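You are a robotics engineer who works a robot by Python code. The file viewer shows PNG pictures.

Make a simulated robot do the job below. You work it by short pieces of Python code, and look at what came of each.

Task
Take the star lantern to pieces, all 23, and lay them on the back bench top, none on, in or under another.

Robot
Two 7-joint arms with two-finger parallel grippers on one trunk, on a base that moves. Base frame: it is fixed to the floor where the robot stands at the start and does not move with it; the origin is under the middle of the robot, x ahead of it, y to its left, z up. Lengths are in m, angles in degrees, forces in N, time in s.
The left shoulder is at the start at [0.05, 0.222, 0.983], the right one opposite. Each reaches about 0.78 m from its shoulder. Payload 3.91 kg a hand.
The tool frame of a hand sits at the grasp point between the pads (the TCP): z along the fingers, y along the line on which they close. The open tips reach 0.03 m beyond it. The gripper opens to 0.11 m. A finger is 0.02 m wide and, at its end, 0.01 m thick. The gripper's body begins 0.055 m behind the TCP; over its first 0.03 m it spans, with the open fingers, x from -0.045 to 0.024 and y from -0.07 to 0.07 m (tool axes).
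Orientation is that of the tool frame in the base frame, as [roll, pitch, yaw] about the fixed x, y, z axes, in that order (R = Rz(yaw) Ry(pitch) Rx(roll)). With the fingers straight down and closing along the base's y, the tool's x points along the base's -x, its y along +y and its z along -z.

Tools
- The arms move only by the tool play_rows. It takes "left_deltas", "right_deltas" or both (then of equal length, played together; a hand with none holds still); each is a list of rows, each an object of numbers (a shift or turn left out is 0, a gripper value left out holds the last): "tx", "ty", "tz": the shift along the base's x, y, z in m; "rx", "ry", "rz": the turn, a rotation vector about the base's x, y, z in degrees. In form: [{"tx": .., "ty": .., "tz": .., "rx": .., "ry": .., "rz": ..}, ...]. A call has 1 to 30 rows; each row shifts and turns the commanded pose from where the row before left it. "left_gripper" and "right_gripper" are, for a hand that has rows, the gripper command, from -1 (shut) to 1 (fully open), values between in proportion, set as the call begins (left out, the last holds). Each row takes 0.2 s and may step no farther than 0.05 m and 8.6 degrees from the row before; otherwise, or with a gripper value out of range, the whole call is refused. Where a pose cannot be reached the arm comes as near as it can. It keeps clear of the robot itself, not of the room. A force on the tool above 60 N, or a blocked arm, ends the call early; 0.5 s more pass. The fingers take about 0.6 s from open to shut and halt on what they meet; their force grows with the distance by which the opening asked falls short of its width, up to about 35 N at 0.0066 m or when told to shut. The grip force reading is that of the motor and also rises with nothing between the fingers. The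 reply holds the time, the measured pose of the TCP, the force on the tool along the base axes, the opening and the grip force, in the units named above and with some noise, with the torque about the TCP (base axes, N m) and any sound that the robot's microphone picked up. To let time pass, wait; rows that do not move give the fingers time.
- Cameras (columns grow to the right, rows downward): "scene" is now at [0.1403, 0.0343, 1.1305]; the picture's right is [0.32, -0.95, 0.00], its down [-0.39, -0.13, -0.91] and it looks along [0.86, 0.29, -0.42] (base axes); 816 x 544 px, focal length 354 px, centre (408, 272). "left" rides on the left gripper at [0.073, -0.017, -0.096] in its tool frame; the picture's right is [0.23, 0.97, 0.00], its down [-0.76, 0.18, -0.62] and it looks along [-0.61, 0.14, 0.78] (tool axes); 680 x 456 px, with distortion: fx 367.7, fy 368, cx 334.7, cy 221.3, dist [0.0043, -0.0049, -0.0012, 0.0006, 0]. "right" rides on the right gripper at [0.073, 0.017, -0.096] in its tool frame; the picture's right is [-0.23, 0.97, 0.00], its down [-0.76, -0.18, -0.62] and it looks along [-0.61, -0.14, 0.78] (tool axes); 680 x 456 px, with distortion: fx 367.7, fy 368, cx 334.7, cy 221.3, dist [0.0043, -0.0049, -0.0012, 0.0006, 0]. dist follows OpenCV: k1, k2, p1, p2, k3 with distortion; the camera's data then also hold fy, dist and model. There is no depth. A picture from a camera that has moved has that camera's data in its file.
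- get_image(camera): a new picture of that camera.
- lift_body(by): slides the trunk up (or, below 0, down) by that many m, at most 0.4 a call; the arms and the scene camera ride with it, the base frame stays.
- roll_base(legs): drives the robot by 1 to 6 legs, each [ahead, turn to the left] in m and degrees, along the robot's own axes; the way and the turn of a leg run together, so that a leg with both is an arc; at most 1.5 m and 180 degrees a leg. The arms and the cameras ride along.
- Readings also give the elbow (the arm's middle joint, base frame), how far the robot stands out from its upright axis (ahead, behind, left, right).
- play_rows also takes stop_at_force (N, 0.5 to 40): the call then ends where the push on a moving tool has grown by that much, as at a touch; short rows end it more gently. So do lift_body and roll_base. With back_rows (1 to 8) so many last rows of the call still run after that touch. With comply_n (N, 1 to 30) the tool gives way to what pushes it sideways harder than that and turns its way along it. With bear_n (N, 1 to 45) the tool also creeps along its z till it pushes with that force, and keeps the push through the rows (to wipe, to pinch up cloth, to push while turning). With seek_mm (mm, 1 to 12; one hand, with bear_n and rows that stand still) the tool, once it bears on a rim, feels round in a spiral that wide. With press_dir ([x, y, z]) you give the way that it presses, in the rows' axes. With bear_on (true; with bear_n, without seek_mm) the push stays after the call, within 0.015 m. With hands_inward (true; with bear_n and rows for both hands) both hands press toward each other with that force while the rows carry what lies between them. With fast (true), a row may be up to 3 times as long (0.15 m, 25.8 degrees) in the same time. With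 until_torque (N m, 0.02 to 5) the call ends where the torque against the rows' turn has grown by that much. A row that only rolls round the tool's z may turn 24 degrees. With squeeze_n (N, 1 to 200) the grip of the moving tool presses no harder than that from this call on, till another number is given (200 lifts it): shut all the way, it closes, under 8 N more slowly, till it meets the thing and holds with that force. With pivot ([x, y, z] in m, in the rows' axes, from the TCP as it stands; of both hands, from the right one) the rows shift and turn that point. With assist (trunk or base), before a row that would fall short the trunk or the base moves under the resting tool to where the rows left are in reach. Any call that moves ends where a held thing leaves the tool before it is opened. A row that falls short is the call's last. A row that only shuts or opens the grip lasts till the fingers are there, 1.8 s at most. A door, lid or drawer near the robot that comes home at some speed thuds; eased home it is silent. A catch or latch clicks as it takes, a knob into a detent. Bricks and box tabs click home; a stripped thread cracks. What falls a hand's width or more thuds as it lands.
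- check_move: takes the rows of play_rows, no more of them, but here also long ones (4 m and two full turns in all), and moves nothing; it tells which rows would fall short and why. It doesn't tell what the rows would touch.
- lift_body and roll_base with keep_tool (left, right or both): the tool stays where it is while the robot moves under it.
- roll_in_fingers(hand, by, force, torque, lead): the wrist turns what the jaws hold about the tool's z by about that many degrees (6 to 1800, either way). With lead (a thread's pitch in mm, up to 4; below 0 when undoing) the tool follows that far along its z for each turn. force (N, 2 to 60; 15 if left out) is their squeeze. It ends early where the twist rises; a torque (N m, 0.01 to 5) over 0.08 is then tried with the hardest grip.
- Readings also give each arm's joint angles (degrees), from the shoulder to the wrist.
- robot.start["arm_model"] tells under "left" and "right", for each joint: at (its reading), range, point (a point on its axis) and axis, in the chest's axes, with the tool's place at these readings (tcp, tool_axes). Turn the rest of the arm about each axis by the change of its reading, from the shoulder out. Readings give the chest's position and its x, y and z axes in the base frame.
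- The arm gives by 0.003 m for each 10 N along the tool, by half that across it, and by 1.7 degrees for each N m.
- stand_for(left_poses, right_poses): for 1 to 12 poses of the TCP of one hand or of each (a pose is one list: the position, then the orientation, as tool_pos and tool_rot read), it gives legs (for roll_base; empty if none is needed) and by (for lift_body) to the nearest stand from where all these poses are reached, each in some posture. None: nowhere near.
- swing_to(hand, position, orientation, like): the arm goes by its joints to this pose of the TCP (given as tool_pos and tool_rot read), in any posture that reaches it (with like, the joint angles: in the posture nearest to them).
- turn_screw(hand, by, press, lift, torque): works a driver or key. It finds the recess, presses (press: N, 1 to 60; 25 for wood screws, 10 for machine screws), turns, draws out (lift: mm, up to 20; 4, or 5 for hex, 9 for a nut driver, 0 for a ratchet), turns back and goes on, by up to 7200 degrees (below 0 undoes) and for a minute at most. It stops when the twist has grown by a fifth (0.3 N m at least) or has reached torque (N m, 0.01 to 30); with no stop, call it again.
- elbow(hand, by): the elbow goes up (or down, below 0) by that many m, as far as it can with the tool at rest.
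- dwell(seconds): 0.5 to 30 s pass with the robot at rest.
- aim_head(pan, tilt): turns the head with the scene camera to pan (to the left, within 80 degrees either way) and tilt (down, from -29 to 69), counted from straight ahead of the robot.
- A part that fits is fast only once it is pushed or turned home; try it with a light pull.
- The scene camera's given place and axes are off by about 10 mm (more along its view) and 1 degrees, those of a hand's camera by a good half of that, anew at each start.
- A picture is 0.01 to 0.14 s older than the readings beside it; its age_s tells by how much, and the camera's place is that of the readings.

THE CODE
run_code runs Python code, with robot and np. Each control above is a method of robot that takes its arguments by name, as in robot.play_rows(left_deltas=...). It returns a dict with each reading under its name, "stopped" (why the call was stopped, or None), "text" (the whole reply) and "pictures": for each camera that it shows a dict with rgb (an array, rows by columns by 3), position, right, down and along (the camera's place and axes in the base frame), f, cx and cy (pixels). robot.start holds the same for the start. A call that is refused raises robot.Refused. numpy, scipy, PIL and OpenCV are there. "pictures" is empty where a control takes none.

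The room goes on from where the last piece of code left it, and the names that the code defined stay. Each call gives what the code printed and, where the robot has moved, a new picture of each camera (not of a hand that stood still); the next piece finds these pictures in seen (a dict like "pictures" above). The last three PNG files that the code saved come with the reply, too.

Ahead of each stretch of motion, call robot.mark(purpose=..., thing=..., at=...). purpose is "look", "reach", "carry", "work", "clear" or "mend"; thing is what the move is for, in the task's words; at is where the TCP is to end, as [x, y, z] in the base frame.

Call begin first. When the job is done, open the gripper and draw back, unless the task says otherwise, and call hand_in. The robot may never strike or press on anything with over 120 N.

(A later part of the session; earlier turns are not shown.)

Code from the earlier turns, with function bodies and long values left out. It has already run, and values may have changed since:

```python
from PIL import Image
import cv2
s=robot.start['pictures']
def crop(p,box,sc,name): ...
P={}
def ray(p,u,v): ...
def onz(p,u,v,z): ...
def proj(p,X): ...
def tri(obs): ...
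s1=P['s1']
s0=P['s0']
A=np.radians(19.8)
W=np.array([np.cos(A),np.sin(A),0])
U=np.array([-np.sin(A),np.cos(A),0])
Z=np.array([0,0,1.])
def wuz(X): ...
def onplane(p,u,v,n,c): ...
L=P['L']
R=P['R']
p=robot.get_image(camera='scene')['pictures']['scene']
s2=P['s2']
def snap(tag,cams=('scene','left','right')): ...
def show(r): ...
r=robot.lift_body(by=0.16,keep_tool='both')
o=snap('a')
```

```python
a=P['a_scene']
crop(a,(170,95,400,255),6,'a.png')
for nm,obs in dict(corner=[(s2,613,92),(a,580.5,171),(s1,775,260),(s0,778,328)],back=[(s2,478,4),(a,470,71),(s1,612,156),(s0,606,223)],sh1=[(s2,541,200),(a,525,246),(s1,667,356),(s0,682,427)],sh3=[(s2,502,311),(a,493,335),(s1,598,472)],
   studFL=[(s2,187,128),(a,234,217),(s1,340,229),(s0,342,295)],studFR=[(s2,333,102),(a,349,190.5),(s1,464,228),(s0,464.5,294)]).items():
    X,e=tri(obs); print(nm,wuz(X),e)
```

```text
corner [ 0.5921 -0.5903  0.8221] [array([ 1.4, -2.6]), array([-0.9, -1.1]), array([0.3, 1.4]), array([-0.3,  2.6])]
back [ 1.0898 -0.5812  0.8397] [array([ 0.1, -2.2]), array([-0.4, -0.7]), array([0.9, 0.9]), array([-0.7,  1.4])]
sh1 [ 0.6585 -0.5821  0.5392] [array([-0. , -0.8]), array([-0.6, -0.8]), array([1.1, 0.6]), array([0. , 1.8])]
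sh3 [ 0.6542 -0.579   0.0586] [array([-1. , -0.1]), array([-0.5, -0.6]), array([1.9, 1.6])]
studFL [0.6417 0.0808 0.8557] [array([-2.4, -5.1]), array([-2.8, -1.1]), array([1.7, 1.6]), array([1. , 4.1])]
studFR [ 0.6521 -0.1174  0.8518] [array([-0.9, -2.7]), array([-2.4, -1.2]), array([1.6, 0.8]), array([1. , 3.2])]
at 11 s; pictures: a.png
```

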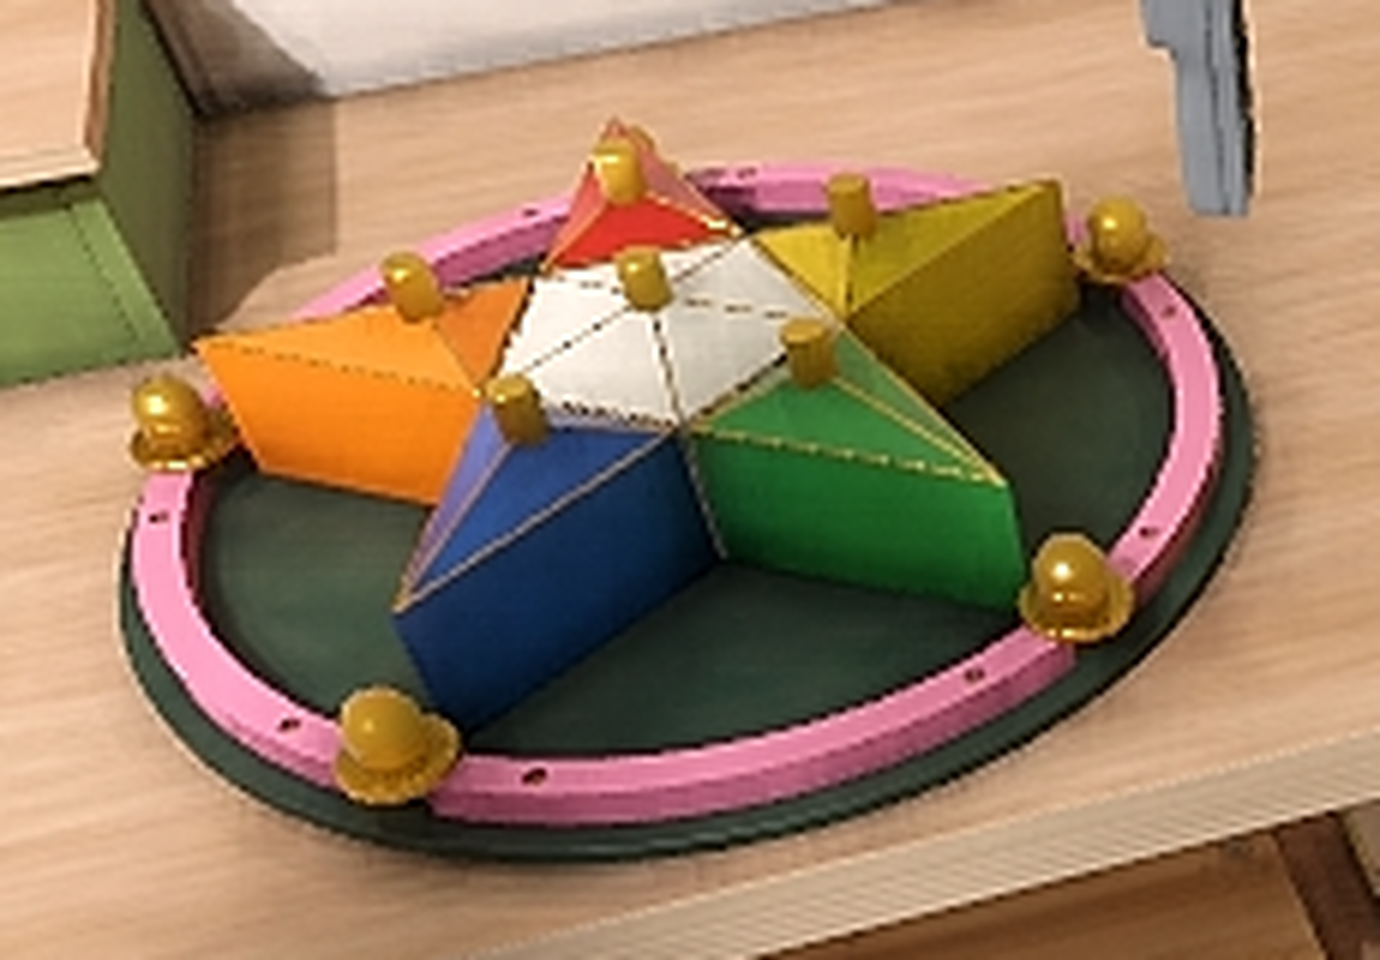

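```python
robot.mark(purpose="reach", thing="star lantern", at=[0.735,0.24,1.10])
r=robot.roll_base(legs=[[0,20],[0.31,0]]); show(r)
o=snap('b')
```

```text
stopped None
clock 14.3
left_tool_pos [0.4888, 0.554, 1.148]
left_tool_rot [180.0, -0.2, -159.9]
left_force [0.2, 0.1, 0.6]
left_grip_width 0.1101
right_tool_pos [0.7337, 0.2438, 1.1022]
right_tool_rot [-179.9, 0.0, -159.8]
right_force [0.0, -0.2, -0.1]
right_grip_width 0.1101
left_elbow [0.2033, 0.576, 1.3048]
right_elbow [0.6837, -0.0369, 1.26]
left_joint angles [-4.1, 122.2, 22.1, 108.6, 125.9, -93.9, 27.5]
right_joint angles [113.6, 13.2, -95.7, 76.7, -67.6, 95.1, -116.6]
robot x, y, heading [0.2884, 0.1039, 20.0]
chest position [0.2884, 0.1067, 1.1433]
stands out [0.511, 0.293, 0.543, 0.334]
at 14 s; pictures: scene, right, left
```

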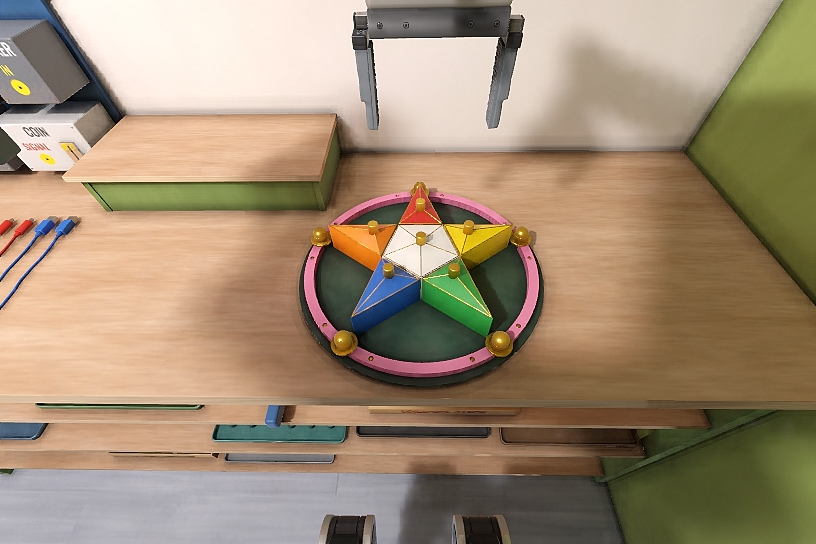

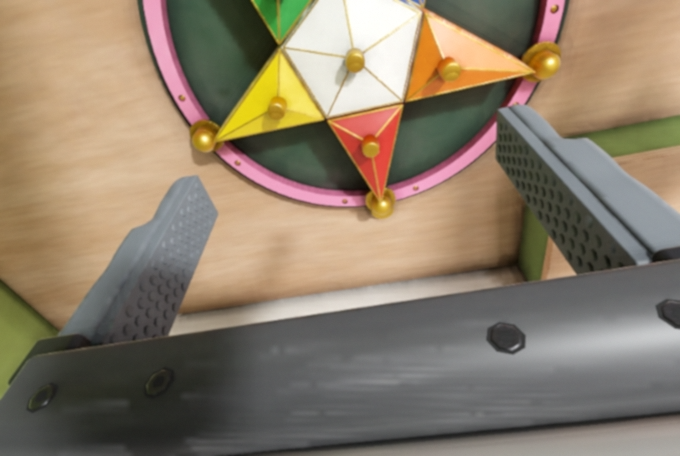

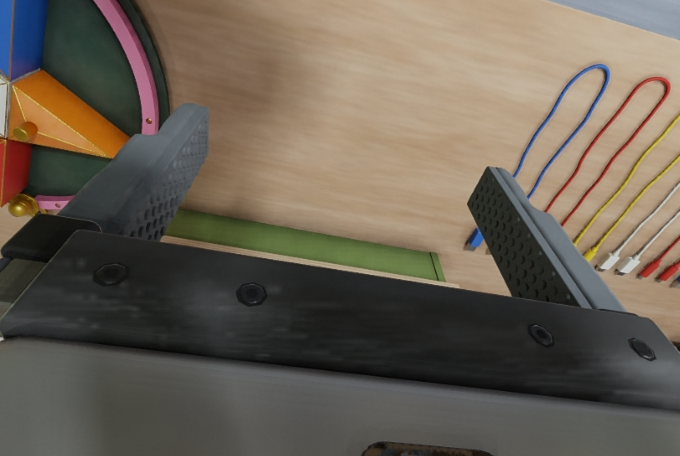

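```python
def avg(cam,n=4):
    ps=[robot.get_image(camera=cam)['pictures'][cam] for _ in range(n)]
    p=dict(ps[-1]); p['rgb']=np.mean([q['rgb'].astype(float) for q in ps],0).round().astype(np.uint8); p['cam']=cam
    return p
from PIL import ImageDraw
def cropg(p,box,sc,name,pts=None,step=20,lines=None):
    im=Image.fromarray(p['rgb']).crop(box)
    im=im.resize((int(im.width*sc),int(im.height*sc)),Image.BICUBIC)
    d=ImageDraw.Draw(im)
    f=lambda u,v:((u+0.5-box[0])*sc,(v+0.5-box[1])*sc)
    if step:
        for u in range((box[0]//step+1)*step,box[2],step):
            x=f(u,0)[0]; d.line([(x,0),(x,8)],fill=(255,255,0)); d.text((x+2,8),str(u),fill=(0,255,255))
        for v in range((box[1]//step+1)*step,box[3],step):
            y=f(0,v)[1]; d.line([(0,y),(8,y)],fill=(255,255,0)); d.text((10,y-5),str(v),fill=(0,255,255))
    if pts is not None:
        for u,v in pts:
            x,y=f(u,v); d.line([(x-5,y),(x+5,y)],fill=(0,255,255)); d.line([(x,y-5),(x,y+5)],fill=(0,255,255))
    if lines is not None:
        for l in lines: d.line([f(u,v) for u,v in l],fill=(0,255,255))
    if name: im.save(name)
    return im
for c in ('scene','left','right'): P['b_'+c]=avg(c)
cropg(P['b_scene'],(290,170,556,396),5,'a.png',step=0)
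cropg(P['b_right'],(130,0,580,230),3.5,'b.png',step=0)
cropg(P['b_left'],(0,0,220,240),5,'c.png',step=0)
```

```text
at 14 s; pictures: a.png, b.png, c.png
```

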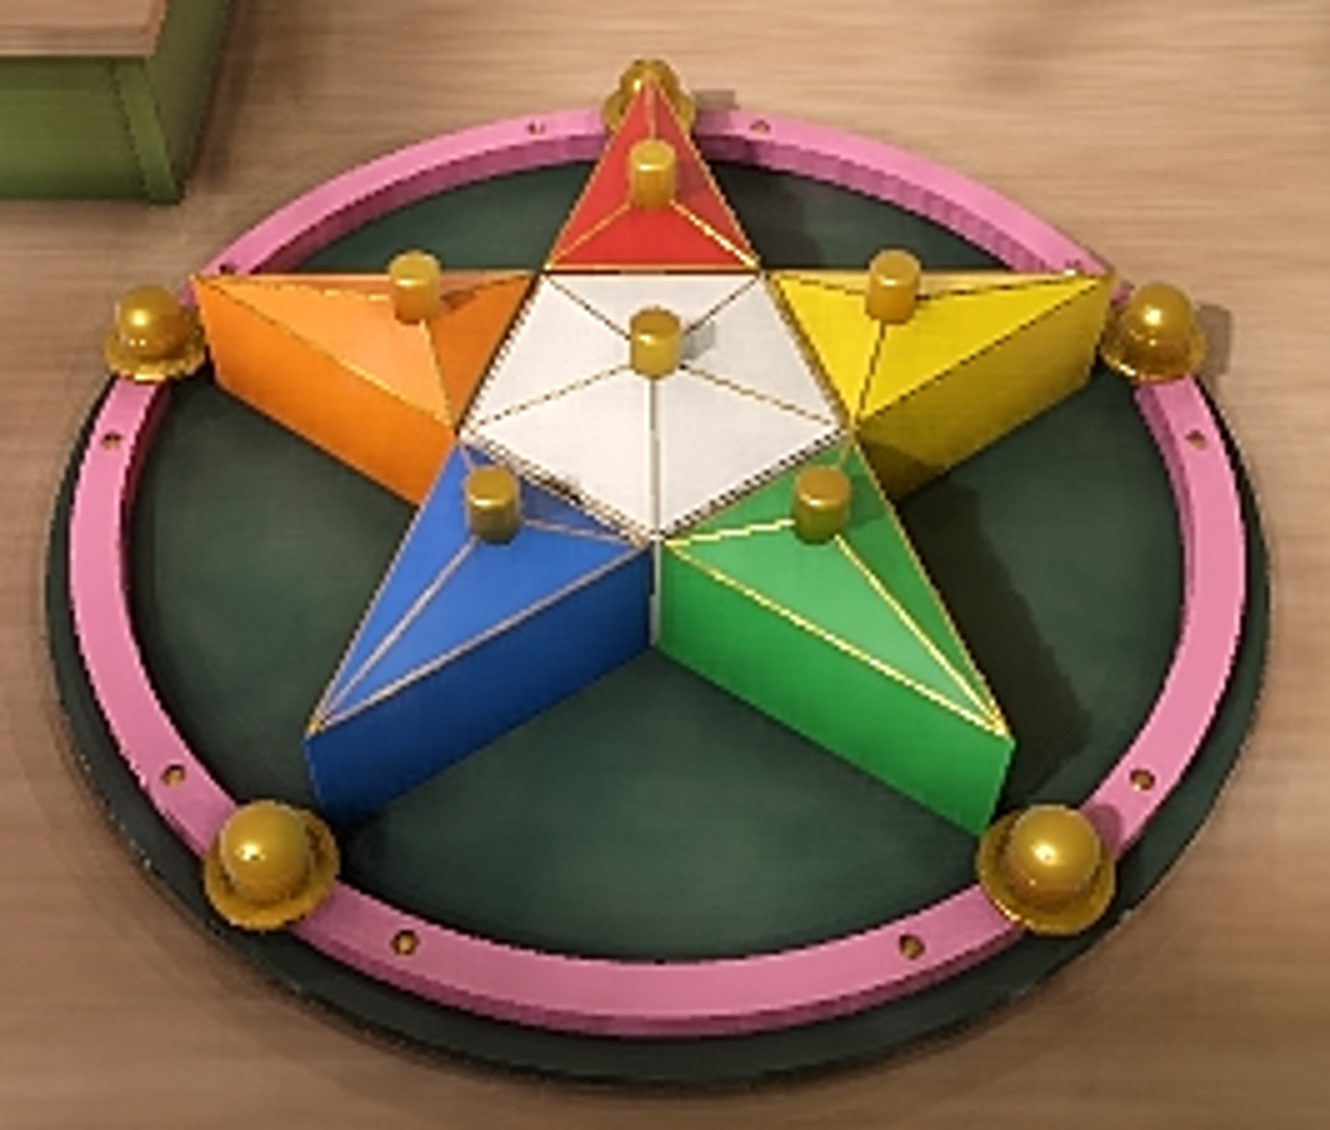

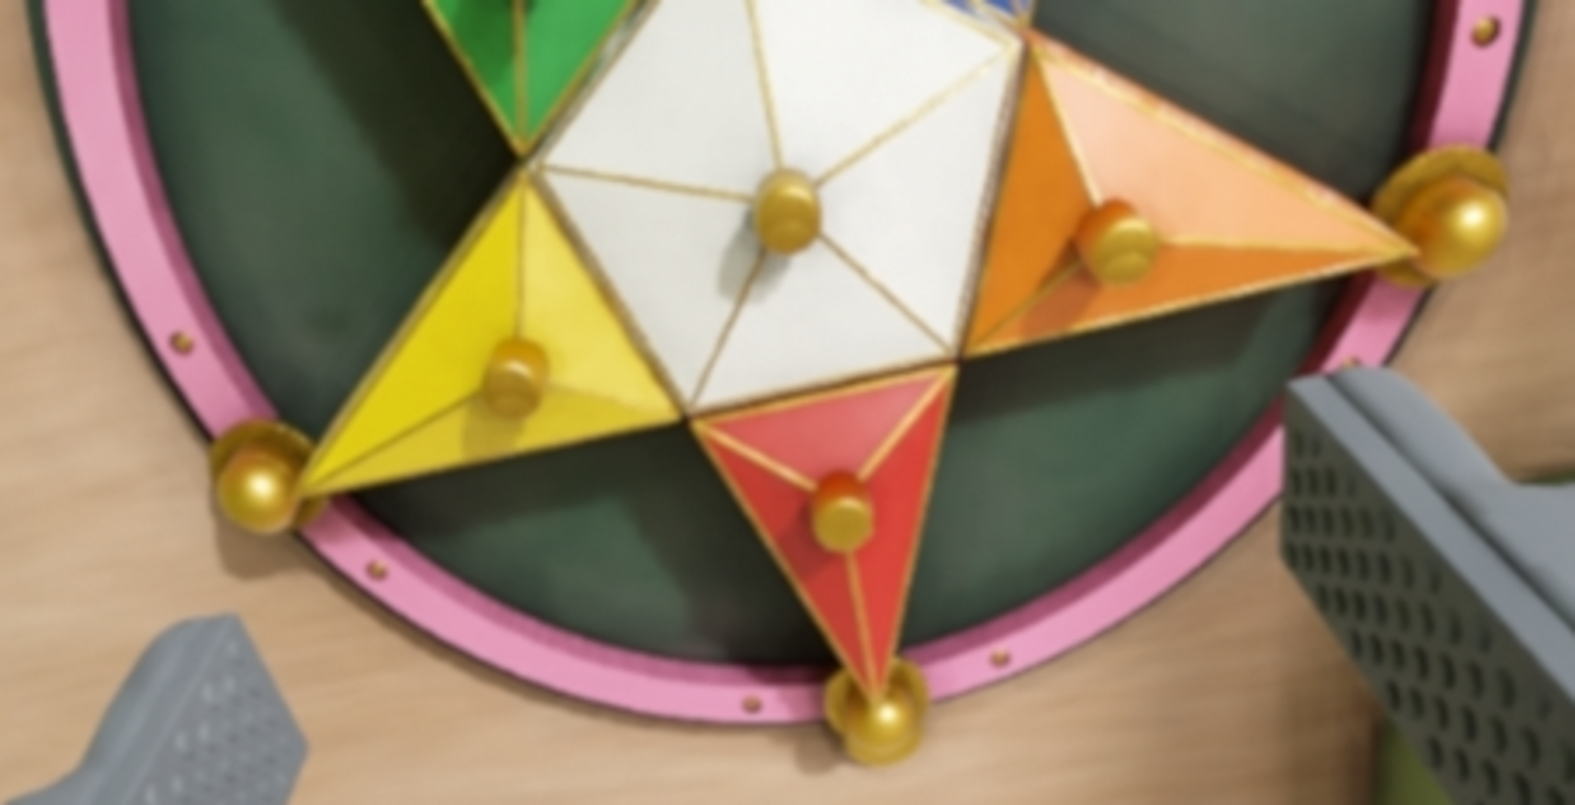

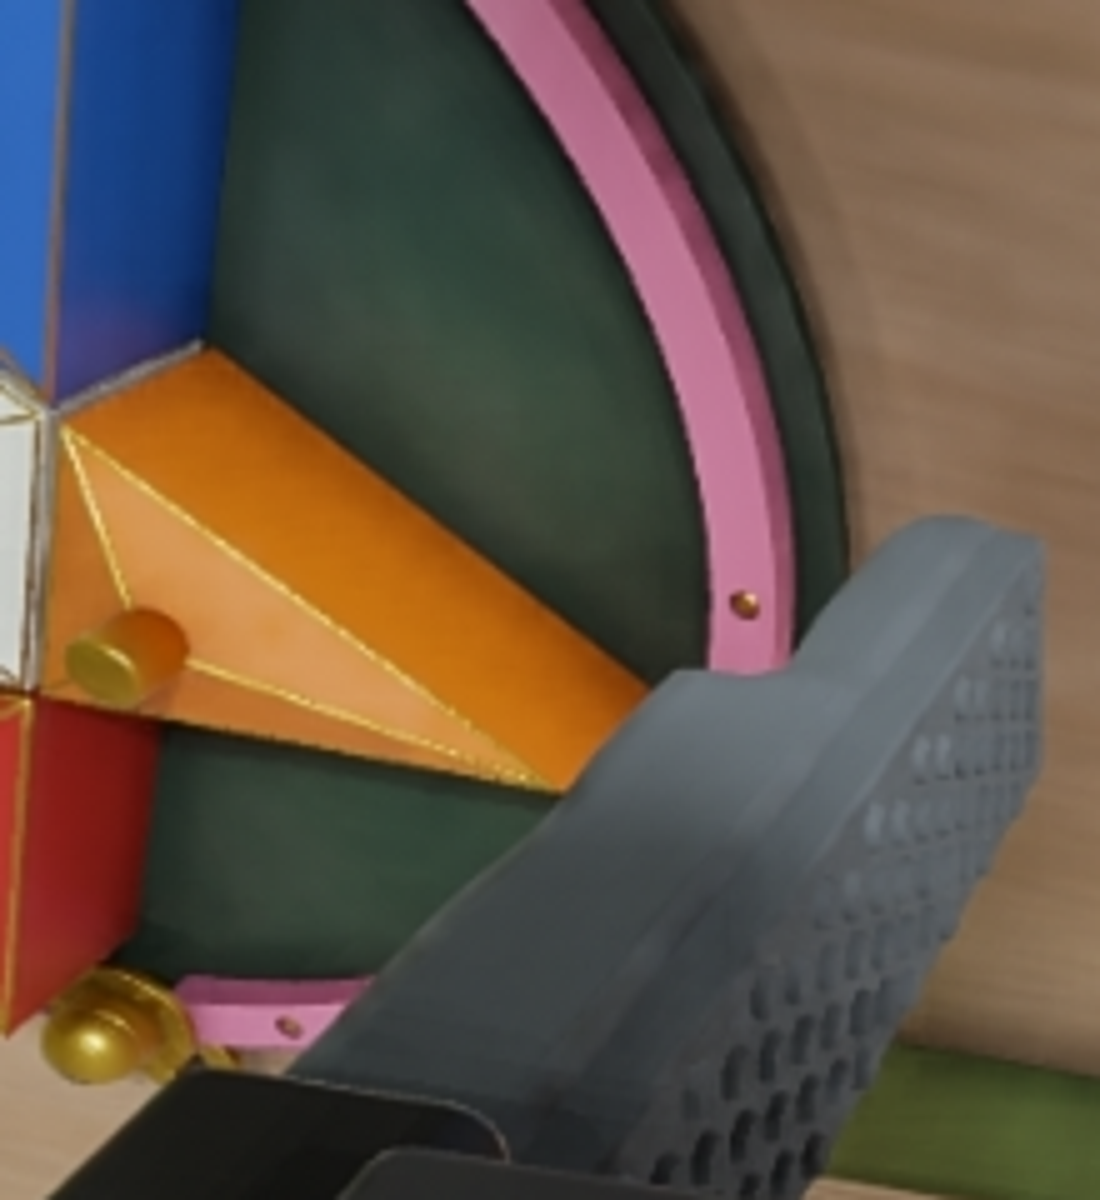

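```python
from scipy.spatial.transform import Rotation as Ro
ST=robot.dwell if False else None
last=r
def Rof(rot): return Ro.from_euler('xyz',rot,degrees=True).as_matrix()
for c in ('left','right'):
    p=P['b_'+c]; T=np.array(last[c+'_tool_pos']);Rt=Rof(last[c+'_tool_rot'])
    print(c,Rt.T@(p['position']-T),Rt.T@p['right'],Rt.T@p['down'],Rt.T@p['along'])
    pts=np.array([[sx*0.01,sy*0.055,0.03] for sy in(-1,1) for sx in (1,-1)])
    uv=proj(p,T+pts@Rt.T); print(uv)
    i1=cropg(p,(150,80,250,240),6,None,pts=uv,step=10); i2=cropg(p,(450,80,550,240),6,None,pts=uv,step=10)
    im=Image.new('RGB',(1200,960)); im.paste(i1,(0,0)); im.paste(i2,(600,0)); im.save(c+'.png')
i1=cropg(P['b_right'],(350,170,420,235),9,None,step=0); i2=cropg(P['b_left'],(0,180,70,245),9,None,step=0)
T=np.array(last['right_tool_pos']);Rt=Rof(last['right_tool_rot'])
i3=cropg(P['b_scene'],(340,80,520,140),7,None,step=10,pts=proj(P['b_scene'],T+pts@Rt.T))
im=Image.new('RGB',(1260,1010)); im.paste(i1,(0,0)); im.paste(i2,(630,0)); im.paste(i3,(0,590)); im.save('c.png')
```

```text
left [ 0.0732 -0.0172 -0.0977] [0.2276 0.9737 0.0015] [-0.7597  0.1785 -0.6254] [-0.6092  0.1413  0.7804]
[[193.4868 114.102 ]
 [193.8511 161.739 ]
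 [473.9839 174.0633]
 [452.9093 212.536 ]]
right [ 0.0727  0.0181 -0.0952] [-0.2279  0.9737 -0.0026] [-0.7615 -0.1799 -0.6228] [-0.6069 -0.1399  0.7823]
[[190.9325 178.128 ]
 [212.572  216.8607]
 [475.3467 117.1959]
 [475.0815 165.3449]]
at 14 s; pictures: left.png, right.png, c.png
```

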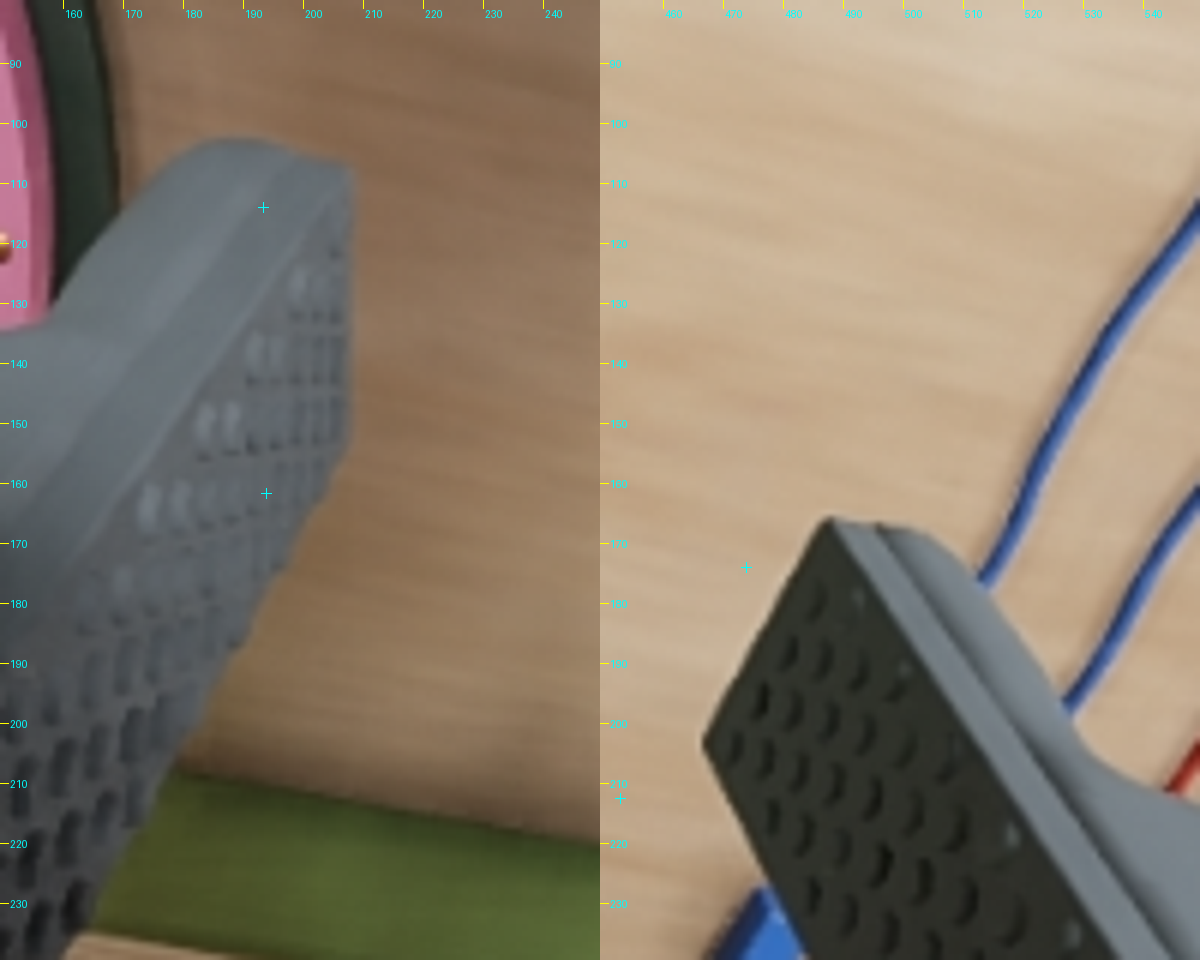

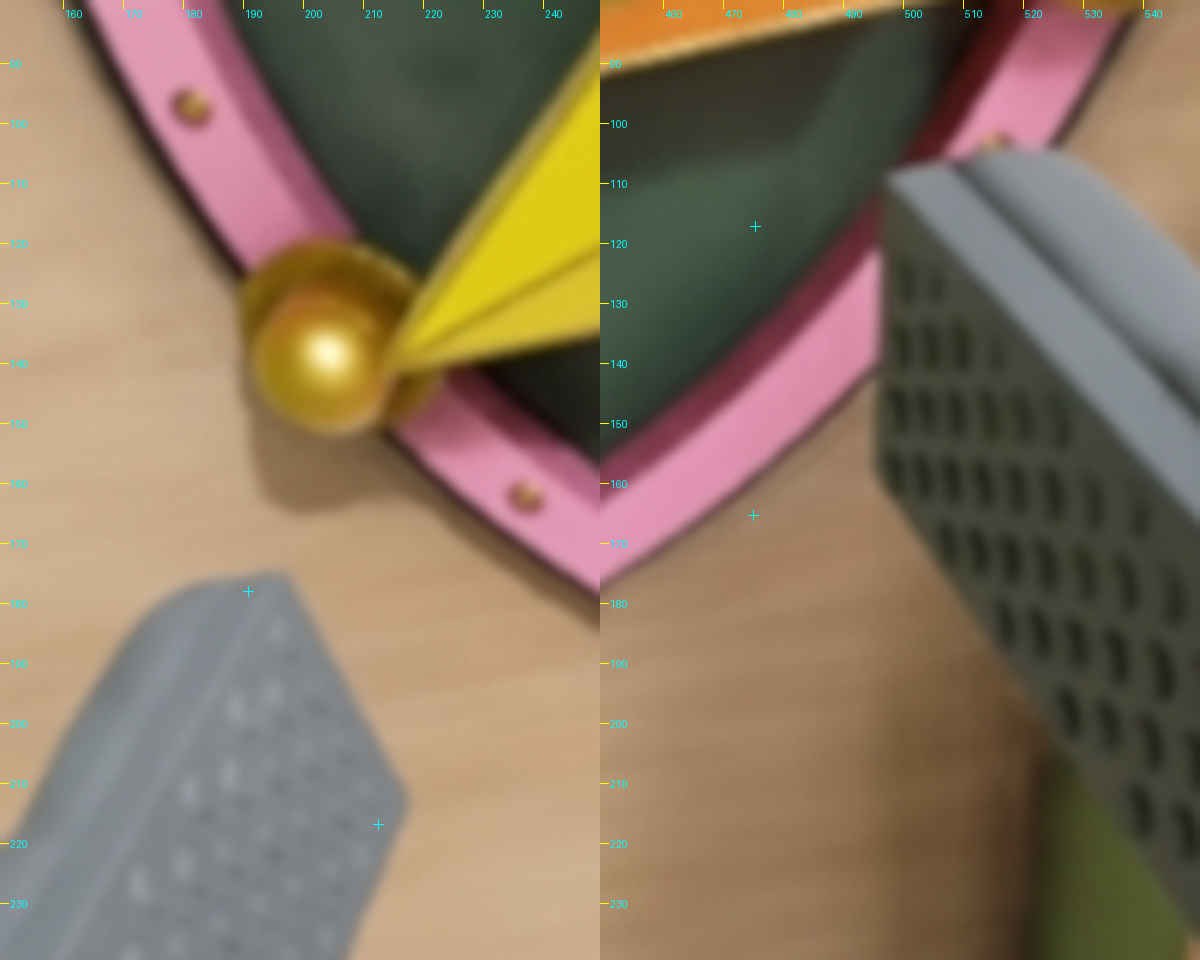

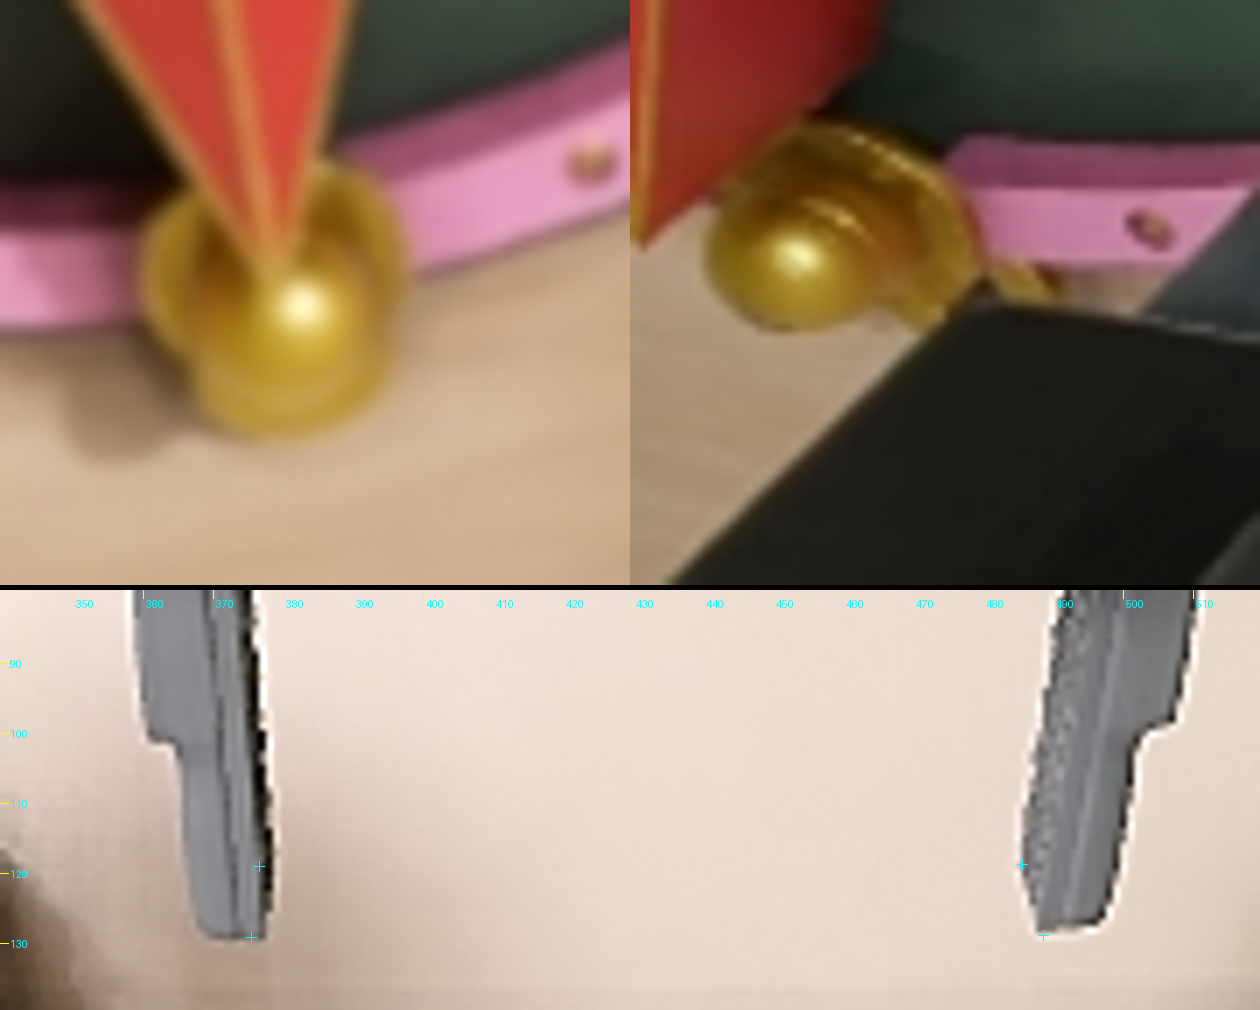

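```python
from scipy.optimize import least_squares
A=np.radians(20.0)
W=np.array([np.cos(A),np.sin(A),0]);U=np.array([-np.sin(A),np.cos(A),0])
B=np.stack([W,U,Z],1)   # bench->base
def bx(w,u,z): return B@np.array([w,u,z])
for c in ('scene','left','right'):
    P['0_'+c]=dict(s[c]); P['0_'+c]['cam']=c
for k in ('s1','s2'): P[k]['cam']='scene'
CAL={c:np.zeros(6) for c in ('scene','left','right')}
def cor(p,cal=None,off=None):
    c=(cal or CAL)[p['cam']]
    Rc=np.stack([p['right'],p['down'],p['along']],1)
    q=dict(p); pos=np.array(p['position'])+Rc@c[:3]; Rc=Rc@Ro.from_rotvec(c[3:]).as_matrix()
    if off is not None:
        Rz=Ro.from_rotvec(off[3:]).as_matrix(); pos=pos+off[:3]; Rc=Rz@Rc
    q['position']=pos;q['right'],q['down'],q['along']=Rc.T
    return q
OBS=[]
def add(key,box0,sc,d):
    for n,(x,y) in d.items(): OBS.append((key,n,box0[0]+x/sc-0.5,box0[1]+y/sc-0.5))
add('b_scene',(290,170),5,{('c',0):(656,326),('kn',0):(652,154),('kn',1):(414,267),('kn',2):(492,487),('kn',3):(824,485),('kn',4):(895,266),
('tip',0):(650,80),('tip',1):(192,276),('tip',2):(306,738),('tip',3):(1013,740),('tip',4):(1112,275),
('in',0):(539,271),('in',1):(458,434),('in',2):(655,544),('in',3):(855,432),('in',4):(765,271),
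('h+',0):(537,127),('h-',0):(761,126),('h-',1):(228,269),('h+',1):(112,440),('h-',2):(174,774),('h+',2):(404,942),('h-',3):(910,946),('h+',3):(1141,779),('h-',4):(1196,438),('h+',4):(1075,267),
('st',1):(148,320),('st',2):(264,848),('st',3):(1052,852),('st',4):(1158,317),('st',0):(650,88),
('inb',2):(655,645),('tipb',1):(217,385),('tipb',4):(1088,381)})
add('b_right',(130,0),3.5,{('c',0):(788,225),('kn',0):(843,522),('kn',1):(1123,252),('kn',4):(513,390),('tip',0):(877,708),('tip',1):(1420,252),('tip',4):(297,498),
('in',0):(960,360),('in',1):(1028,30),('in',3):(527,163),('in',4):(689,419),('h+',0):(1000,659),('h-',0):(752,705),('h+',1):(1486,31),('h-',4):(181,343),('h+',4):(377,570),('st',1):(1457,228),('st',4):(261,487),('st',0):(882,715)})
add('b_left',(0,0),5,{('kn',1):(100,668),('tip',1):(565,792),('tip',0):(5,1035),('in',1):(52,412),('in',0):(33,692),('h+',1):(744,605),('h+',0):(288,1025),('st',0):(90,1042),('inb',1):(203,343)})
add('0_left',(150,140),5,{('h+',2):(437,264),('h-',2):(720,384),('st',2):(583,342),('tip',2):(538,455)})
add('0_right',(430,30),4,{('h+',3):(192,689),('h-',4):(202,983),('h+',2):(937,172),('st',3):(280,595)})
add('a_scene',(170,95),6,{('h+',2):(535,775),('h-',2):(288,723),('h+',1):(158,516),('h-',3):(975,675),('h+',3):(1148,531),('h-',4):(1170,312),('h+',0):(530,212),('h-',0):(745,174),('c',0):(641,260),('tip',2):(395,613),('tip',3):(1007,485),('tip',4):(1057,181),('tip',1):(192,344),('tip',0):(616,119),('inb',2):(725,558)})
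add('s1',(290,130),6,{('h+',2):(433,666),('h-',2):(217,586),('h+',1):(163,419),('h-',3):(910,661),('h+',3):(1131,573),('h-',4):(1191,404),('c',0):(675,238),('tip',2):(349,481),('tip',3):(998,472),('tip',4):(1101,259),('tip',1):(249,271),('inb',2):(677,540),('kn',0):(676,167),('kn',1):(457,215),('kn',4):(893,208)})
names=['cw','cu','ph','zc','rkn','zkn','rtip','ztip','rin','rh','ah','zh','rst','zst','zb']
x0=dict(cw=0.78,cu=-0.015,ph=0,zc=0.9,rkn=0.07,zkn=0.9,rtip=0.14,ztip=0.875,rin=0.055,rh=0.165,ah=0.2,zh=0.845,rst=0.165,zst=0.86,zb=0.835)
def mp(m,n):
    t,k=n; a=m['ph']+k*2*np.pi/5
    r,da,z={'c':(0,0,m['zc']),'kn':(m['rkn'],0,m['zkn']),'tip':(m['rtip'],0,m['ztip']),'tipb':(m['rtip'],0,m['zb']),'in':(m['rin'],np.pi/5,m['ztip']),'inb':(m['rin'],np.pi/5,m['zb']),
      'h+':(m['rh'],m['ah'],m['zh']),'h-':(m['rh'],-m['ah'],m['zh']),'st':(m['rst'],0,m['zst'])}[t]
    return bx(m['cw']+r*np.cos(a+da),m['cu']+r*np.sin(a+da),z)
NOM={'left':([0.0730,-0.0170,-0.0960],[0.2254,0.9742,0],[-0.7625,0.1766,-0.6225]),'right':([0.0730,0.0170,-0.0960],[-0.2258,0.9742,0],[-0.7622,-0.1766,-0.6228])}
def toolcam(c):
    pos,ri,dn=[np.array(v) for v in NOM[c]]; ri/=np.linalg.norm(ri); dn-=ri*(ri@dn); dn/=np.linalg.norm(dn)
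    p={k:P['0_'+c][k] for k in('f','fy','cx','cy','dist','cam')}; p.update(position=pos,right=ri,down=dn,along=np.cross(ri,dn)); return p
FT={'left':[(208.3,107.5),(208,152.8),(487.8,165.7),(466.7,203.2)],'right':[(197.5,174.5),(217.7,212.8),(497.3,108.7),(495.2,158.2)]}
fpts=np.array([[sx*0.01,sy*0.055,0.03] for sy in(-1,1) for sx in (1,-1)])
TRb=np.array(last['right_tool_pos']);RRb=Rof(last['right_tool_rot'])
def fit(verbose=True):
    global M,OFF
    keys=sorted({o[0] for o in OBS})
    def unpack(x):
        m=dict(zip(names,x)); n=len(names)
        cal={c:x[n+6*i:n+6*i+6] for i,c in enumerate(('scene','left','right'))}; n+=18
        fz,fx=x[n:n+2]; n+=2
        b=x[n:n+3]; n+=3
        off={k:x[n+6*i:n+6*i+6].copy() for i,k in enumerate(keys)}
        return m,cal,fz,fx,b,off
    def res(x,det=False):
        m,cal,fz,fx,b,off=unpack(x); out=[];dd=[]
        for k in keys:
            o=off[k].copy()
            if k[0] in '0as': o[0]+=b[0];o[1]+=b[1];o[5]+=b[2]
            q=cor(P[k],cal,o); ob=[z for z in OBS if z[0]==k]
            e=proj(q,np.array([mp(m,z[1]) for z in ob]))-np.array([z[2:] for z in ob])
            sg=np.array([1.5 if z[1][0]=='st' else 0.7 for z in ob])[:,None]*(1 if 'left' not in k and 'right' not in k else 1.4)
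            out+=list((e/sg).ravel()); dd.append((k,np.sqrt((e**2).mean()).round(2),np.abs(e).max().round(1)))
            out+=list(off[k][:3]/0.0008)+list(off[k][3:]/0.002)
        f=fpts*[1+fx,1,1]+[0,0,fz]
        for c in('left','right'):
            e=proj(cor(toolcam(c),cal),f)-FT[c]; out+=list(e.ravel()/1.0); dd.append((c,e.round(1).ravel()))
            out+=list(cal[c][:3]/0.005)+list(cal[c][3:]/0.01)
        e=proj(cor(P['b_scene'],cal),TRb+f[[0,2]]@RRb.T)-[(487.9,128.2),(377.4,129.2)]; out+=list(e.ravel()/1.2); dd.append(('sf',e.round(1).ravel()))
        out+=list(cal['scene'][:3]/0.01)+list(cal['scene'][3:]/0.017)+[fz/0.001,fx/0.05,b[0]/0.003,b[1]/0.003,b[2]/0.004]
        return dd if det else np.array(out)
    x=np.r_[[x0[n] for n in names],np.zeros(18+5+6*len(keys))]
    so=least_squares(res,x,x_scale=0.01,loss='soft_l1')
    m,cal,fz,fx,b,off=unpack(so.x); M=m; OFF=off
    for c in cal: CAL[c]=cal[c]
    sd=np.sqrt(np.diag(np.linalg.inv(so.jac.T@so.jac)))
    if verbose:
        print({k:(round(v,4),round(sd[i],4)) for i,(k,v) in enumerate(m.items())}); print(cal,fz,fx,b)
        for d in res(so.x,True): print(d)
fit()
```

```text
{'cw': (np.float64(0.7859), np.float64(0.0014)), 'cu': (np.float64(-0.0116), np.float64(0.001)), 'ph': (np.float64(-0.0072), np.float64(0.0034)), 'zc': (np.float64(0.8999), np.float64(0.0021)), 'rkn': (np.float64(0.0738), np.float64(0.0005)), 'zkn': (np.float64(0.9006), np.float64(0.0019)), 'rtip': (np.float64(0.1514), np.float64(0.0008)), 'ztip': (np.float64(0.8752), np.float64(0.002)), 'rin': (np.float64(0.06), np.float64(0.0005)), 'rh': (np.float64(0.1721), np.float64(0.0009)), 'ah': (np.float64(0.244), np.float64(0.0014)), 'zh': (np.float64(0.8375), np.float64(0.0021)), 'rst': (np.float64(0.1724), np.float64(0.0012)), 'zst':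 (np.float64(0.8502), np.float64(0.0024)), 'zb': (np.float64(0.8267), np.float64(0.0023))}
{'scene': array([ 0.0022,  0.0006, -0.0136, -0.0123, -0.0132,  0.0057]), 'left': array([-0.0065,  0.0051, -0.001 ,  0.0029,  0.003 ,  0.0072]), 'right': array([-0.0032,  0.0007,  0.0074, -0.0006, -0.0022,  0.0031])} 1.1236268795522765e-05 -0.05041742104468683 [-0.0002  0.0004 -0.0003]
('0_left', np.float64(0.28), np.float64(0.4))
('0_right', np.float64(0.31), np.float64(0.6))
('a_scene', np.float64(0.3), np.float64(0.7))
('b_left', np.float64(0.47), np.float64(1.1))
('b_right', np.float64(0.65), np.float64(2.1))
('b_scene', np.float64(0.38), np.float64(2.2))
('s1', np.float64(0.27), np.float64(0.7))
('left', array([ 0.1, -0.3, -0.3,  0.7, -0.1, -0.1,  0.3, -0. ]))
('right', array([-0.2, -0.6,  0.6, -0.1, -0.1,  0.5, -0.1, -0.2]))
('sf', array([-0.2, -0.7,  1. , -0.2]))
at 14 s; pictures: none, as the robot has not moved
```

```python
def ortho(p,z,wr,ur,res=0.001,name=None,grid=0.05,polys=None):
    q=cor(p); ws=np.arange(wr[1],wr[0],-res); us=np.arange(ur[1],ur[0],-res)
    UU,WW=np.meshgrid(us,ws); X=np.stack([WW,UU,np.full_like(UU,z)],-1).reshape(-1,3)@B.T
    Xc=(X-q['position'])@np.stack([q['right'],q['down'],q['along']],1)
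    x=Xc[:,0]/Xc[:,2];y=Xc[:,1]/Xc[:,2]
    if q.get('dist') is not None:
        k1,k2,p1,p2,k3=q['dist'];r2=np.minimum(x*x+y*y,3);f=1+k1*r2+k2*r2*r2
        x,y=x*f+2*p1*x*y+p2*(r2+2*x*x),y*f+p1*(r2+2*y*y)+2*p2*x*y
    mu=(q['cx']+q['f']*x); mv=(q['cy']+q.get('fy',q['f'])*y); mu[Xc[:,2]<=0]=-10
    im=Image.fromarray(cv2.remap(p['rgb'],mu.reshape(UU.shape).astype(np.float32),mv.reshape(UU.shape).astype(np.float32),cv2.INTER_CUBIC))
    d=ImageDraw.Draw(im); f=lambda w,u:((ur[1]-u)/res,(wr[1]-w)/res)
    if grid:
        for w in np.arange(np.ceil(wr[0]/grid)*grid,wr[1],grid):
            d.text((2,f(w,0)[1]-5),'%.2f'%w,fill=(0,255,255))
            for u in np.arange(np.ceil(ur[0]/grid)*grid,ur[1],grid):
                x,y=f(w,u); d.line([(x-2,y),(x+2,y)],fill=(0,255,255)); d.line([(x,y-2),(x,y+2)],fill=(0,255,255))
        for u in np.arange(np.ceil(ur[0]/grid)*grid,ur[1],grid): d.text((f(0,u)[0]-12,2),'%.2f'%u,fill=(0,255,255))
    for pl in polys or []: d.line([f(*v[:2]) for v in pl],fill=(255,0,0),width=1)
    if name: im.save(name)
    return im
ortho(P['b_scene'],0.82,(0.55,1.15),(-0.65,0.65),0.0008,'a.png')
sc=cor(P['b_scene']); ri=cor(P['b_right']); le=cor(P['b_left'])
print('riser fr bottom',[ (wuz(X),e) for X,e in [tri([(sc,325.5,210),(cor(s1),330,184),(cor(P['a_scene']),200,154)])]])
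print('riser fl bottom',[ (wuz(X),e) for X,e in [tri([(sc,107,211),(cor(s1),152,187),(le,446,283)])]])
print('riser top',[ (wuz(X),e) for X,e in [tri([(sc,320,176),(cor(s1),325.5,149),(cor(P['a_scene']),185,121)])]])
print('corner',[ (wuz(X),e) for X,e in [tri([(cor(s2),613,92),(cor(P['a_scene']),580.5,171),(cor(s1),775,260)])]])
print('back corner',[ (wuz(X),e) for X,e in [tri([(sc,685,151),(cor(P['a_scene']),470,71),(cor(s1),612,156)])]])
```

```text
riser fr bottom [(array([0.9329, 0.1608, 0.8192]), [array([0.6, 0.4]), array([-0.7,  0.4]), array([ 0.1, -0.8])])]
riser fl bottom [(array([1.008 , 0.6388, 0.7872]), [array([ -0.2, -11.1]), array([-1.9,  1.8]), array([ -0.1, -10.2])])]
riser top [(array([0.9222, 0.1545, 0.9015]), [array([-0.7,  0.8]), array([0.6, 1. ]), array([-0.7, -1.7])])]
corner [(array([ 0.5778, -0.5822,  0.8186]), [array([ 1.3, -1. ]), array([-0.2, -0.1]), array([-1.3,  0.9])])]
back corner [(array([ 1.1257, -0.6004,  0.814 ]), [array([0.5, 0.4]), array([ 0. , -1.1]), array([-0.5,  0.8])])]
at 14 s; pictures: a.png
```

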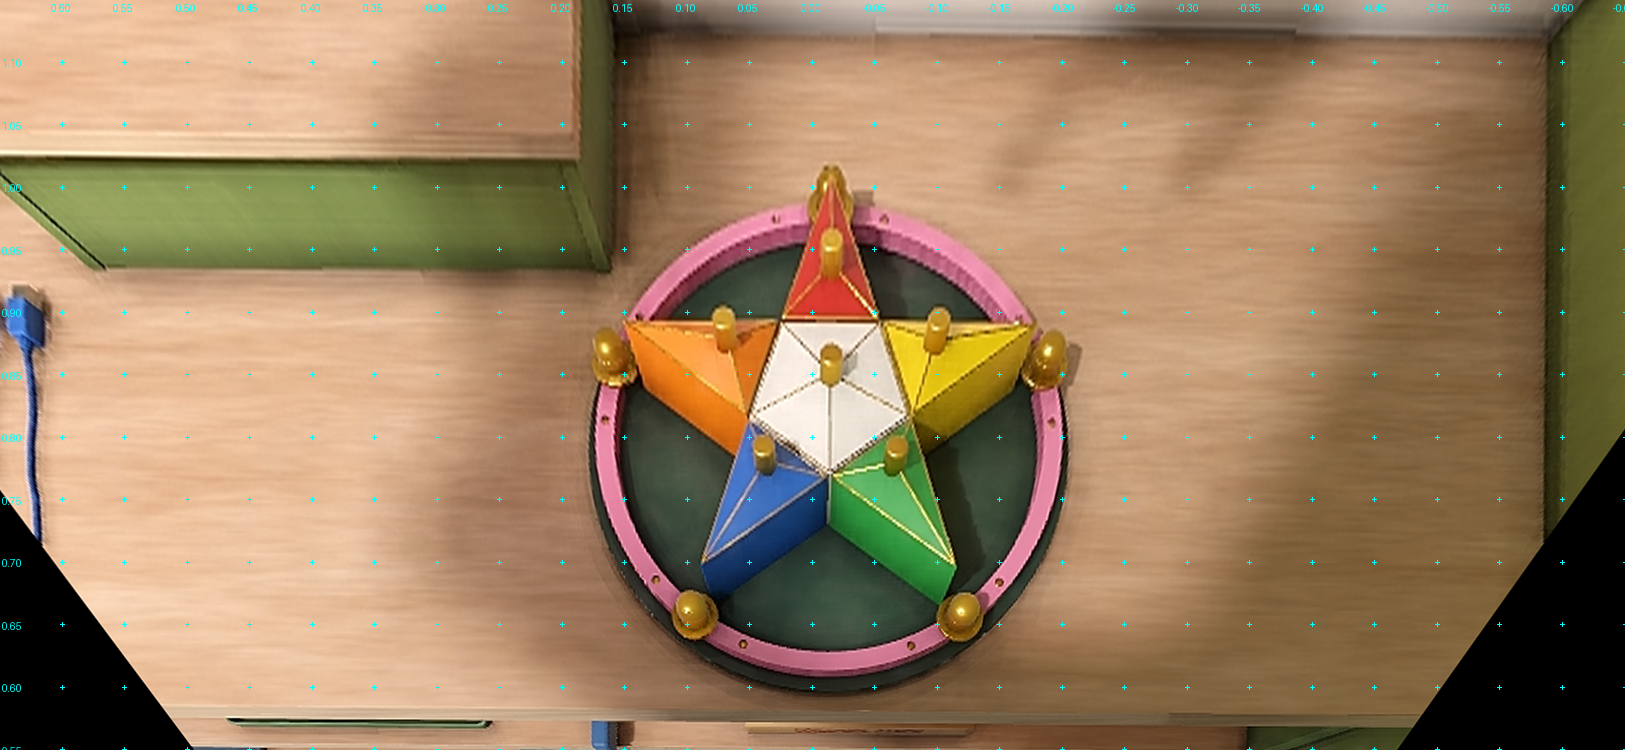

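```python
from scipy.spatial.transform import Slerp
R0=np.diag([-1.,1,-1])
def RT(psi,tau=0,side=0):
    return B@Ro.from_euler('z',psi,degrees=True).as_matrix()@Ro.from_euler('y',-tau,degrees=True).as_matrix()@Ro.from_euler('x',side,degrees=True).as_matrix()@R0
S={'r':last}
def pose(h):
    r=S['r']; return np.array(r[h+'_tool_pos']),Rof(r[h+'_tool_rot'])
def G(wd): return float(np.clip(2*wd/0.11-1,-1,1))
def path_rows(start,wps,vmax=0.042,wmax=7.5,acc=0.012,blend=0.04,v0=0.008,v1=0.006):
    """wps: list of (pos,R[,vlimit on the segment that ends there]); rounded corners, eased ends"""
    Ps=[np.array(start[0])]+[np.array(w[0]) for w in wps]; Rs=[start[1]]+[w[1] for w in wps]
    vl=[w[2] if len(w)>2 else vmax for w in wps]
    n=len(wps); rot=Ro.from_matrix(np.array(Rs))
    L=np.array([max(np.linalg.norm(Ps[i+1]-Ps[i]),np.degrees((rot[i+1]*rot[i].inv()).magnitude())/wmax*vmax*0.3,1e-5) for i in range(n)])
    cs=np.r_[0,np.cumsum(L)]; sl=Slerp(cs,rot)
    lin=lambda t:np.array([np.interp(t,cs,[p[j] for p in Ps]) for j in range(3)])
    ts=np.linspace(0,cs[-1],max(60,int(cs[-1]/0.0005))); X=lin(ts).T; TT=ts.copy()
    for i in range(1,n):
        b0=min(blend,L[i-1]*0.5); b1=min(blend,L[i]*0.5)
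        m=(ts>cs[i]-b0)&(ts<cs[i]+b1); a=((ts[m]-(cs[i]-b0))/(b0+b1))[:,None]
        X[m]=(1-a)**2*lin(cs[i]-b0)+2*a*(1-a)*Ps[i]+a*a*lin(cs[i]+b1)
    RR=sl(np.clip(TT,0,cs[-1]))
    dp=np.linalg.norm(np.diff(X,axis=0),axis=1); dr=np.degrees((RR[1:]*RR[:-1].inv()).magnitude())
    ds=np.maximum(np.maximum(dp,dr/wmax*vmax),1e-9)
    seg=np.clip(np.searchsorted(cs,ts[1:])-1,0,n-1)
    v=np.array([vl[k] for k in seg],float); v[0]=min(v[0],v0); v[-1]=min(v[-1],v1)
    for i in range(1,len(v)): v[i]=min(v[i],np.sqrt(v[i-1]**2+2*acc*ds[i]))
    for i in range(len(v)-2,-1,-1): v[i]=min(v[i],np.sqrt(v[i+1]**2+2*acc*ds[i]))
    T=np.r_[0,np.cumsum(ds/v)]; N=max(1,int(np.ceil(T[-1]-0.05)))
    tk=np.interp(np.linspace(0,T[-1],N+1),T,ts)
    Xk=np.stack([np.interp(tk,ts,X[:,j]) for j in range(3)],1); Rk=sl(np.clip(tk,0,cs[-1]))
    rows=[]
    for i in range(N):
        d=Xk[i+1]-Xk[i]; rv=np.degrees((Rk[i+1]*Rk[i].inv()).as_rotvec())
        rows.append({k:round(float(x),5) for k,x in zip(('tx','ty','tz','rx','ry','rz'),np.r_[d,rv])})
    return rows
def psi_tau(R):
    Rb=B.T@R; y=Rb[:,1]; psi=np.degrees(np.arctan2(-y[0],y[1])); f=np.array([np.cos(np.radians(psi)),np.sin(np.radians(psi)),0])
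    return round(psi,1),round(np.degrees(np.arctan2(Rb[:,2]@f,-Rb[2,2])),1),round(np.degrees(np.arcsin(y[2])),1)
def rep(h,r=None,tag=''):
    r=r or S['r']; p=np.array(r[h+'_tool_pos'])
    print(tag,h,'t',r['clock'],'wuz',wuz(p),'ang',[float(x) for x in psi_tau(Rof(r[h+'_tool_rot']))],'F',r[h+'_force'],'M',r[h+'_moment'],'w',r[h+'_grip_width'],'gf',r[h+'_gripper_force'],'elb',wuz(np.array(r[h+'_elbow'])).round(2),'stop',r['stopped'])
    extra=[l for l in r['text'].split('\n') if not l.startswith(('clock','left_','right_','trunk travel','robot x','stands out','chest','head pan'))]
    if extra: print('   ',extra)
def play(h,rows,grip=None,tag='',**kw):
    a={h+'_deltas':rows}
    if grip is not None: a[h+'_gripper']=grip
    r=robot.play_rows(**a,**kw); S['r']=r; rep(h,r,tag); return r
def go(h,wps,grip=None,tag='',check=True,pk={},**kw):
    rows=path_rows(pose(h),wps,**pk)
    assert len(rows)<=30,len(rows)
    return play(h,rows,grip,tag,**kw)
def chk(h,wps,start=None,pk={}):
    rows=path_rows(pose(h),wps,**pk); print(len(rows),robot.check_move(**{h+'_deltas':rows})['text'])
def LP(r,a,z): 
    a=np.radians(a)+M['ph']; return bx(M['cw']+r*np.cos(a),M['cu']+r*np.sin(a),z)
def overlay(p,extra=[]):
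    pts=[mp(M,(t,k)) for t in('kn','tip','in','h+','h-','st') for k in range(5)]+[mp(M,('c',0))]+list(extra)
    return proj(cor(p),np.array(pts))
kc=LP(0,0,M['zc'])
wp=[(kc+[0,0,0.06],RT(0))]
chk('right',wp)
robot.mark(purpose="reach", thing="centre cap of the star lantern", at=list(kc+[0,0,0.016]))
go('right',wp,grip=G(0.036))
p=avg('right',3); P['c_right']=p
cropg(p,(0,0,680,330),2.3,'a.png',pts=overlay(p),step=0)
```

```text
6 every row is in reach
 right t 16.0 wuz [ 0.7856 -0.0102  0.9607] ang [0.1, 0.0, -0.1] F [0.3, 0.5, -1.4] M [0.02, 0.02, 0.0] w 0.0358 gf 0.1 elb [ 0.65 -0.26  1.19] stop None
    ["right joints allow a turn about the tool's z of: [300.0, -50.0]"]
at 16 s; pictures: scene, right, a.png
```

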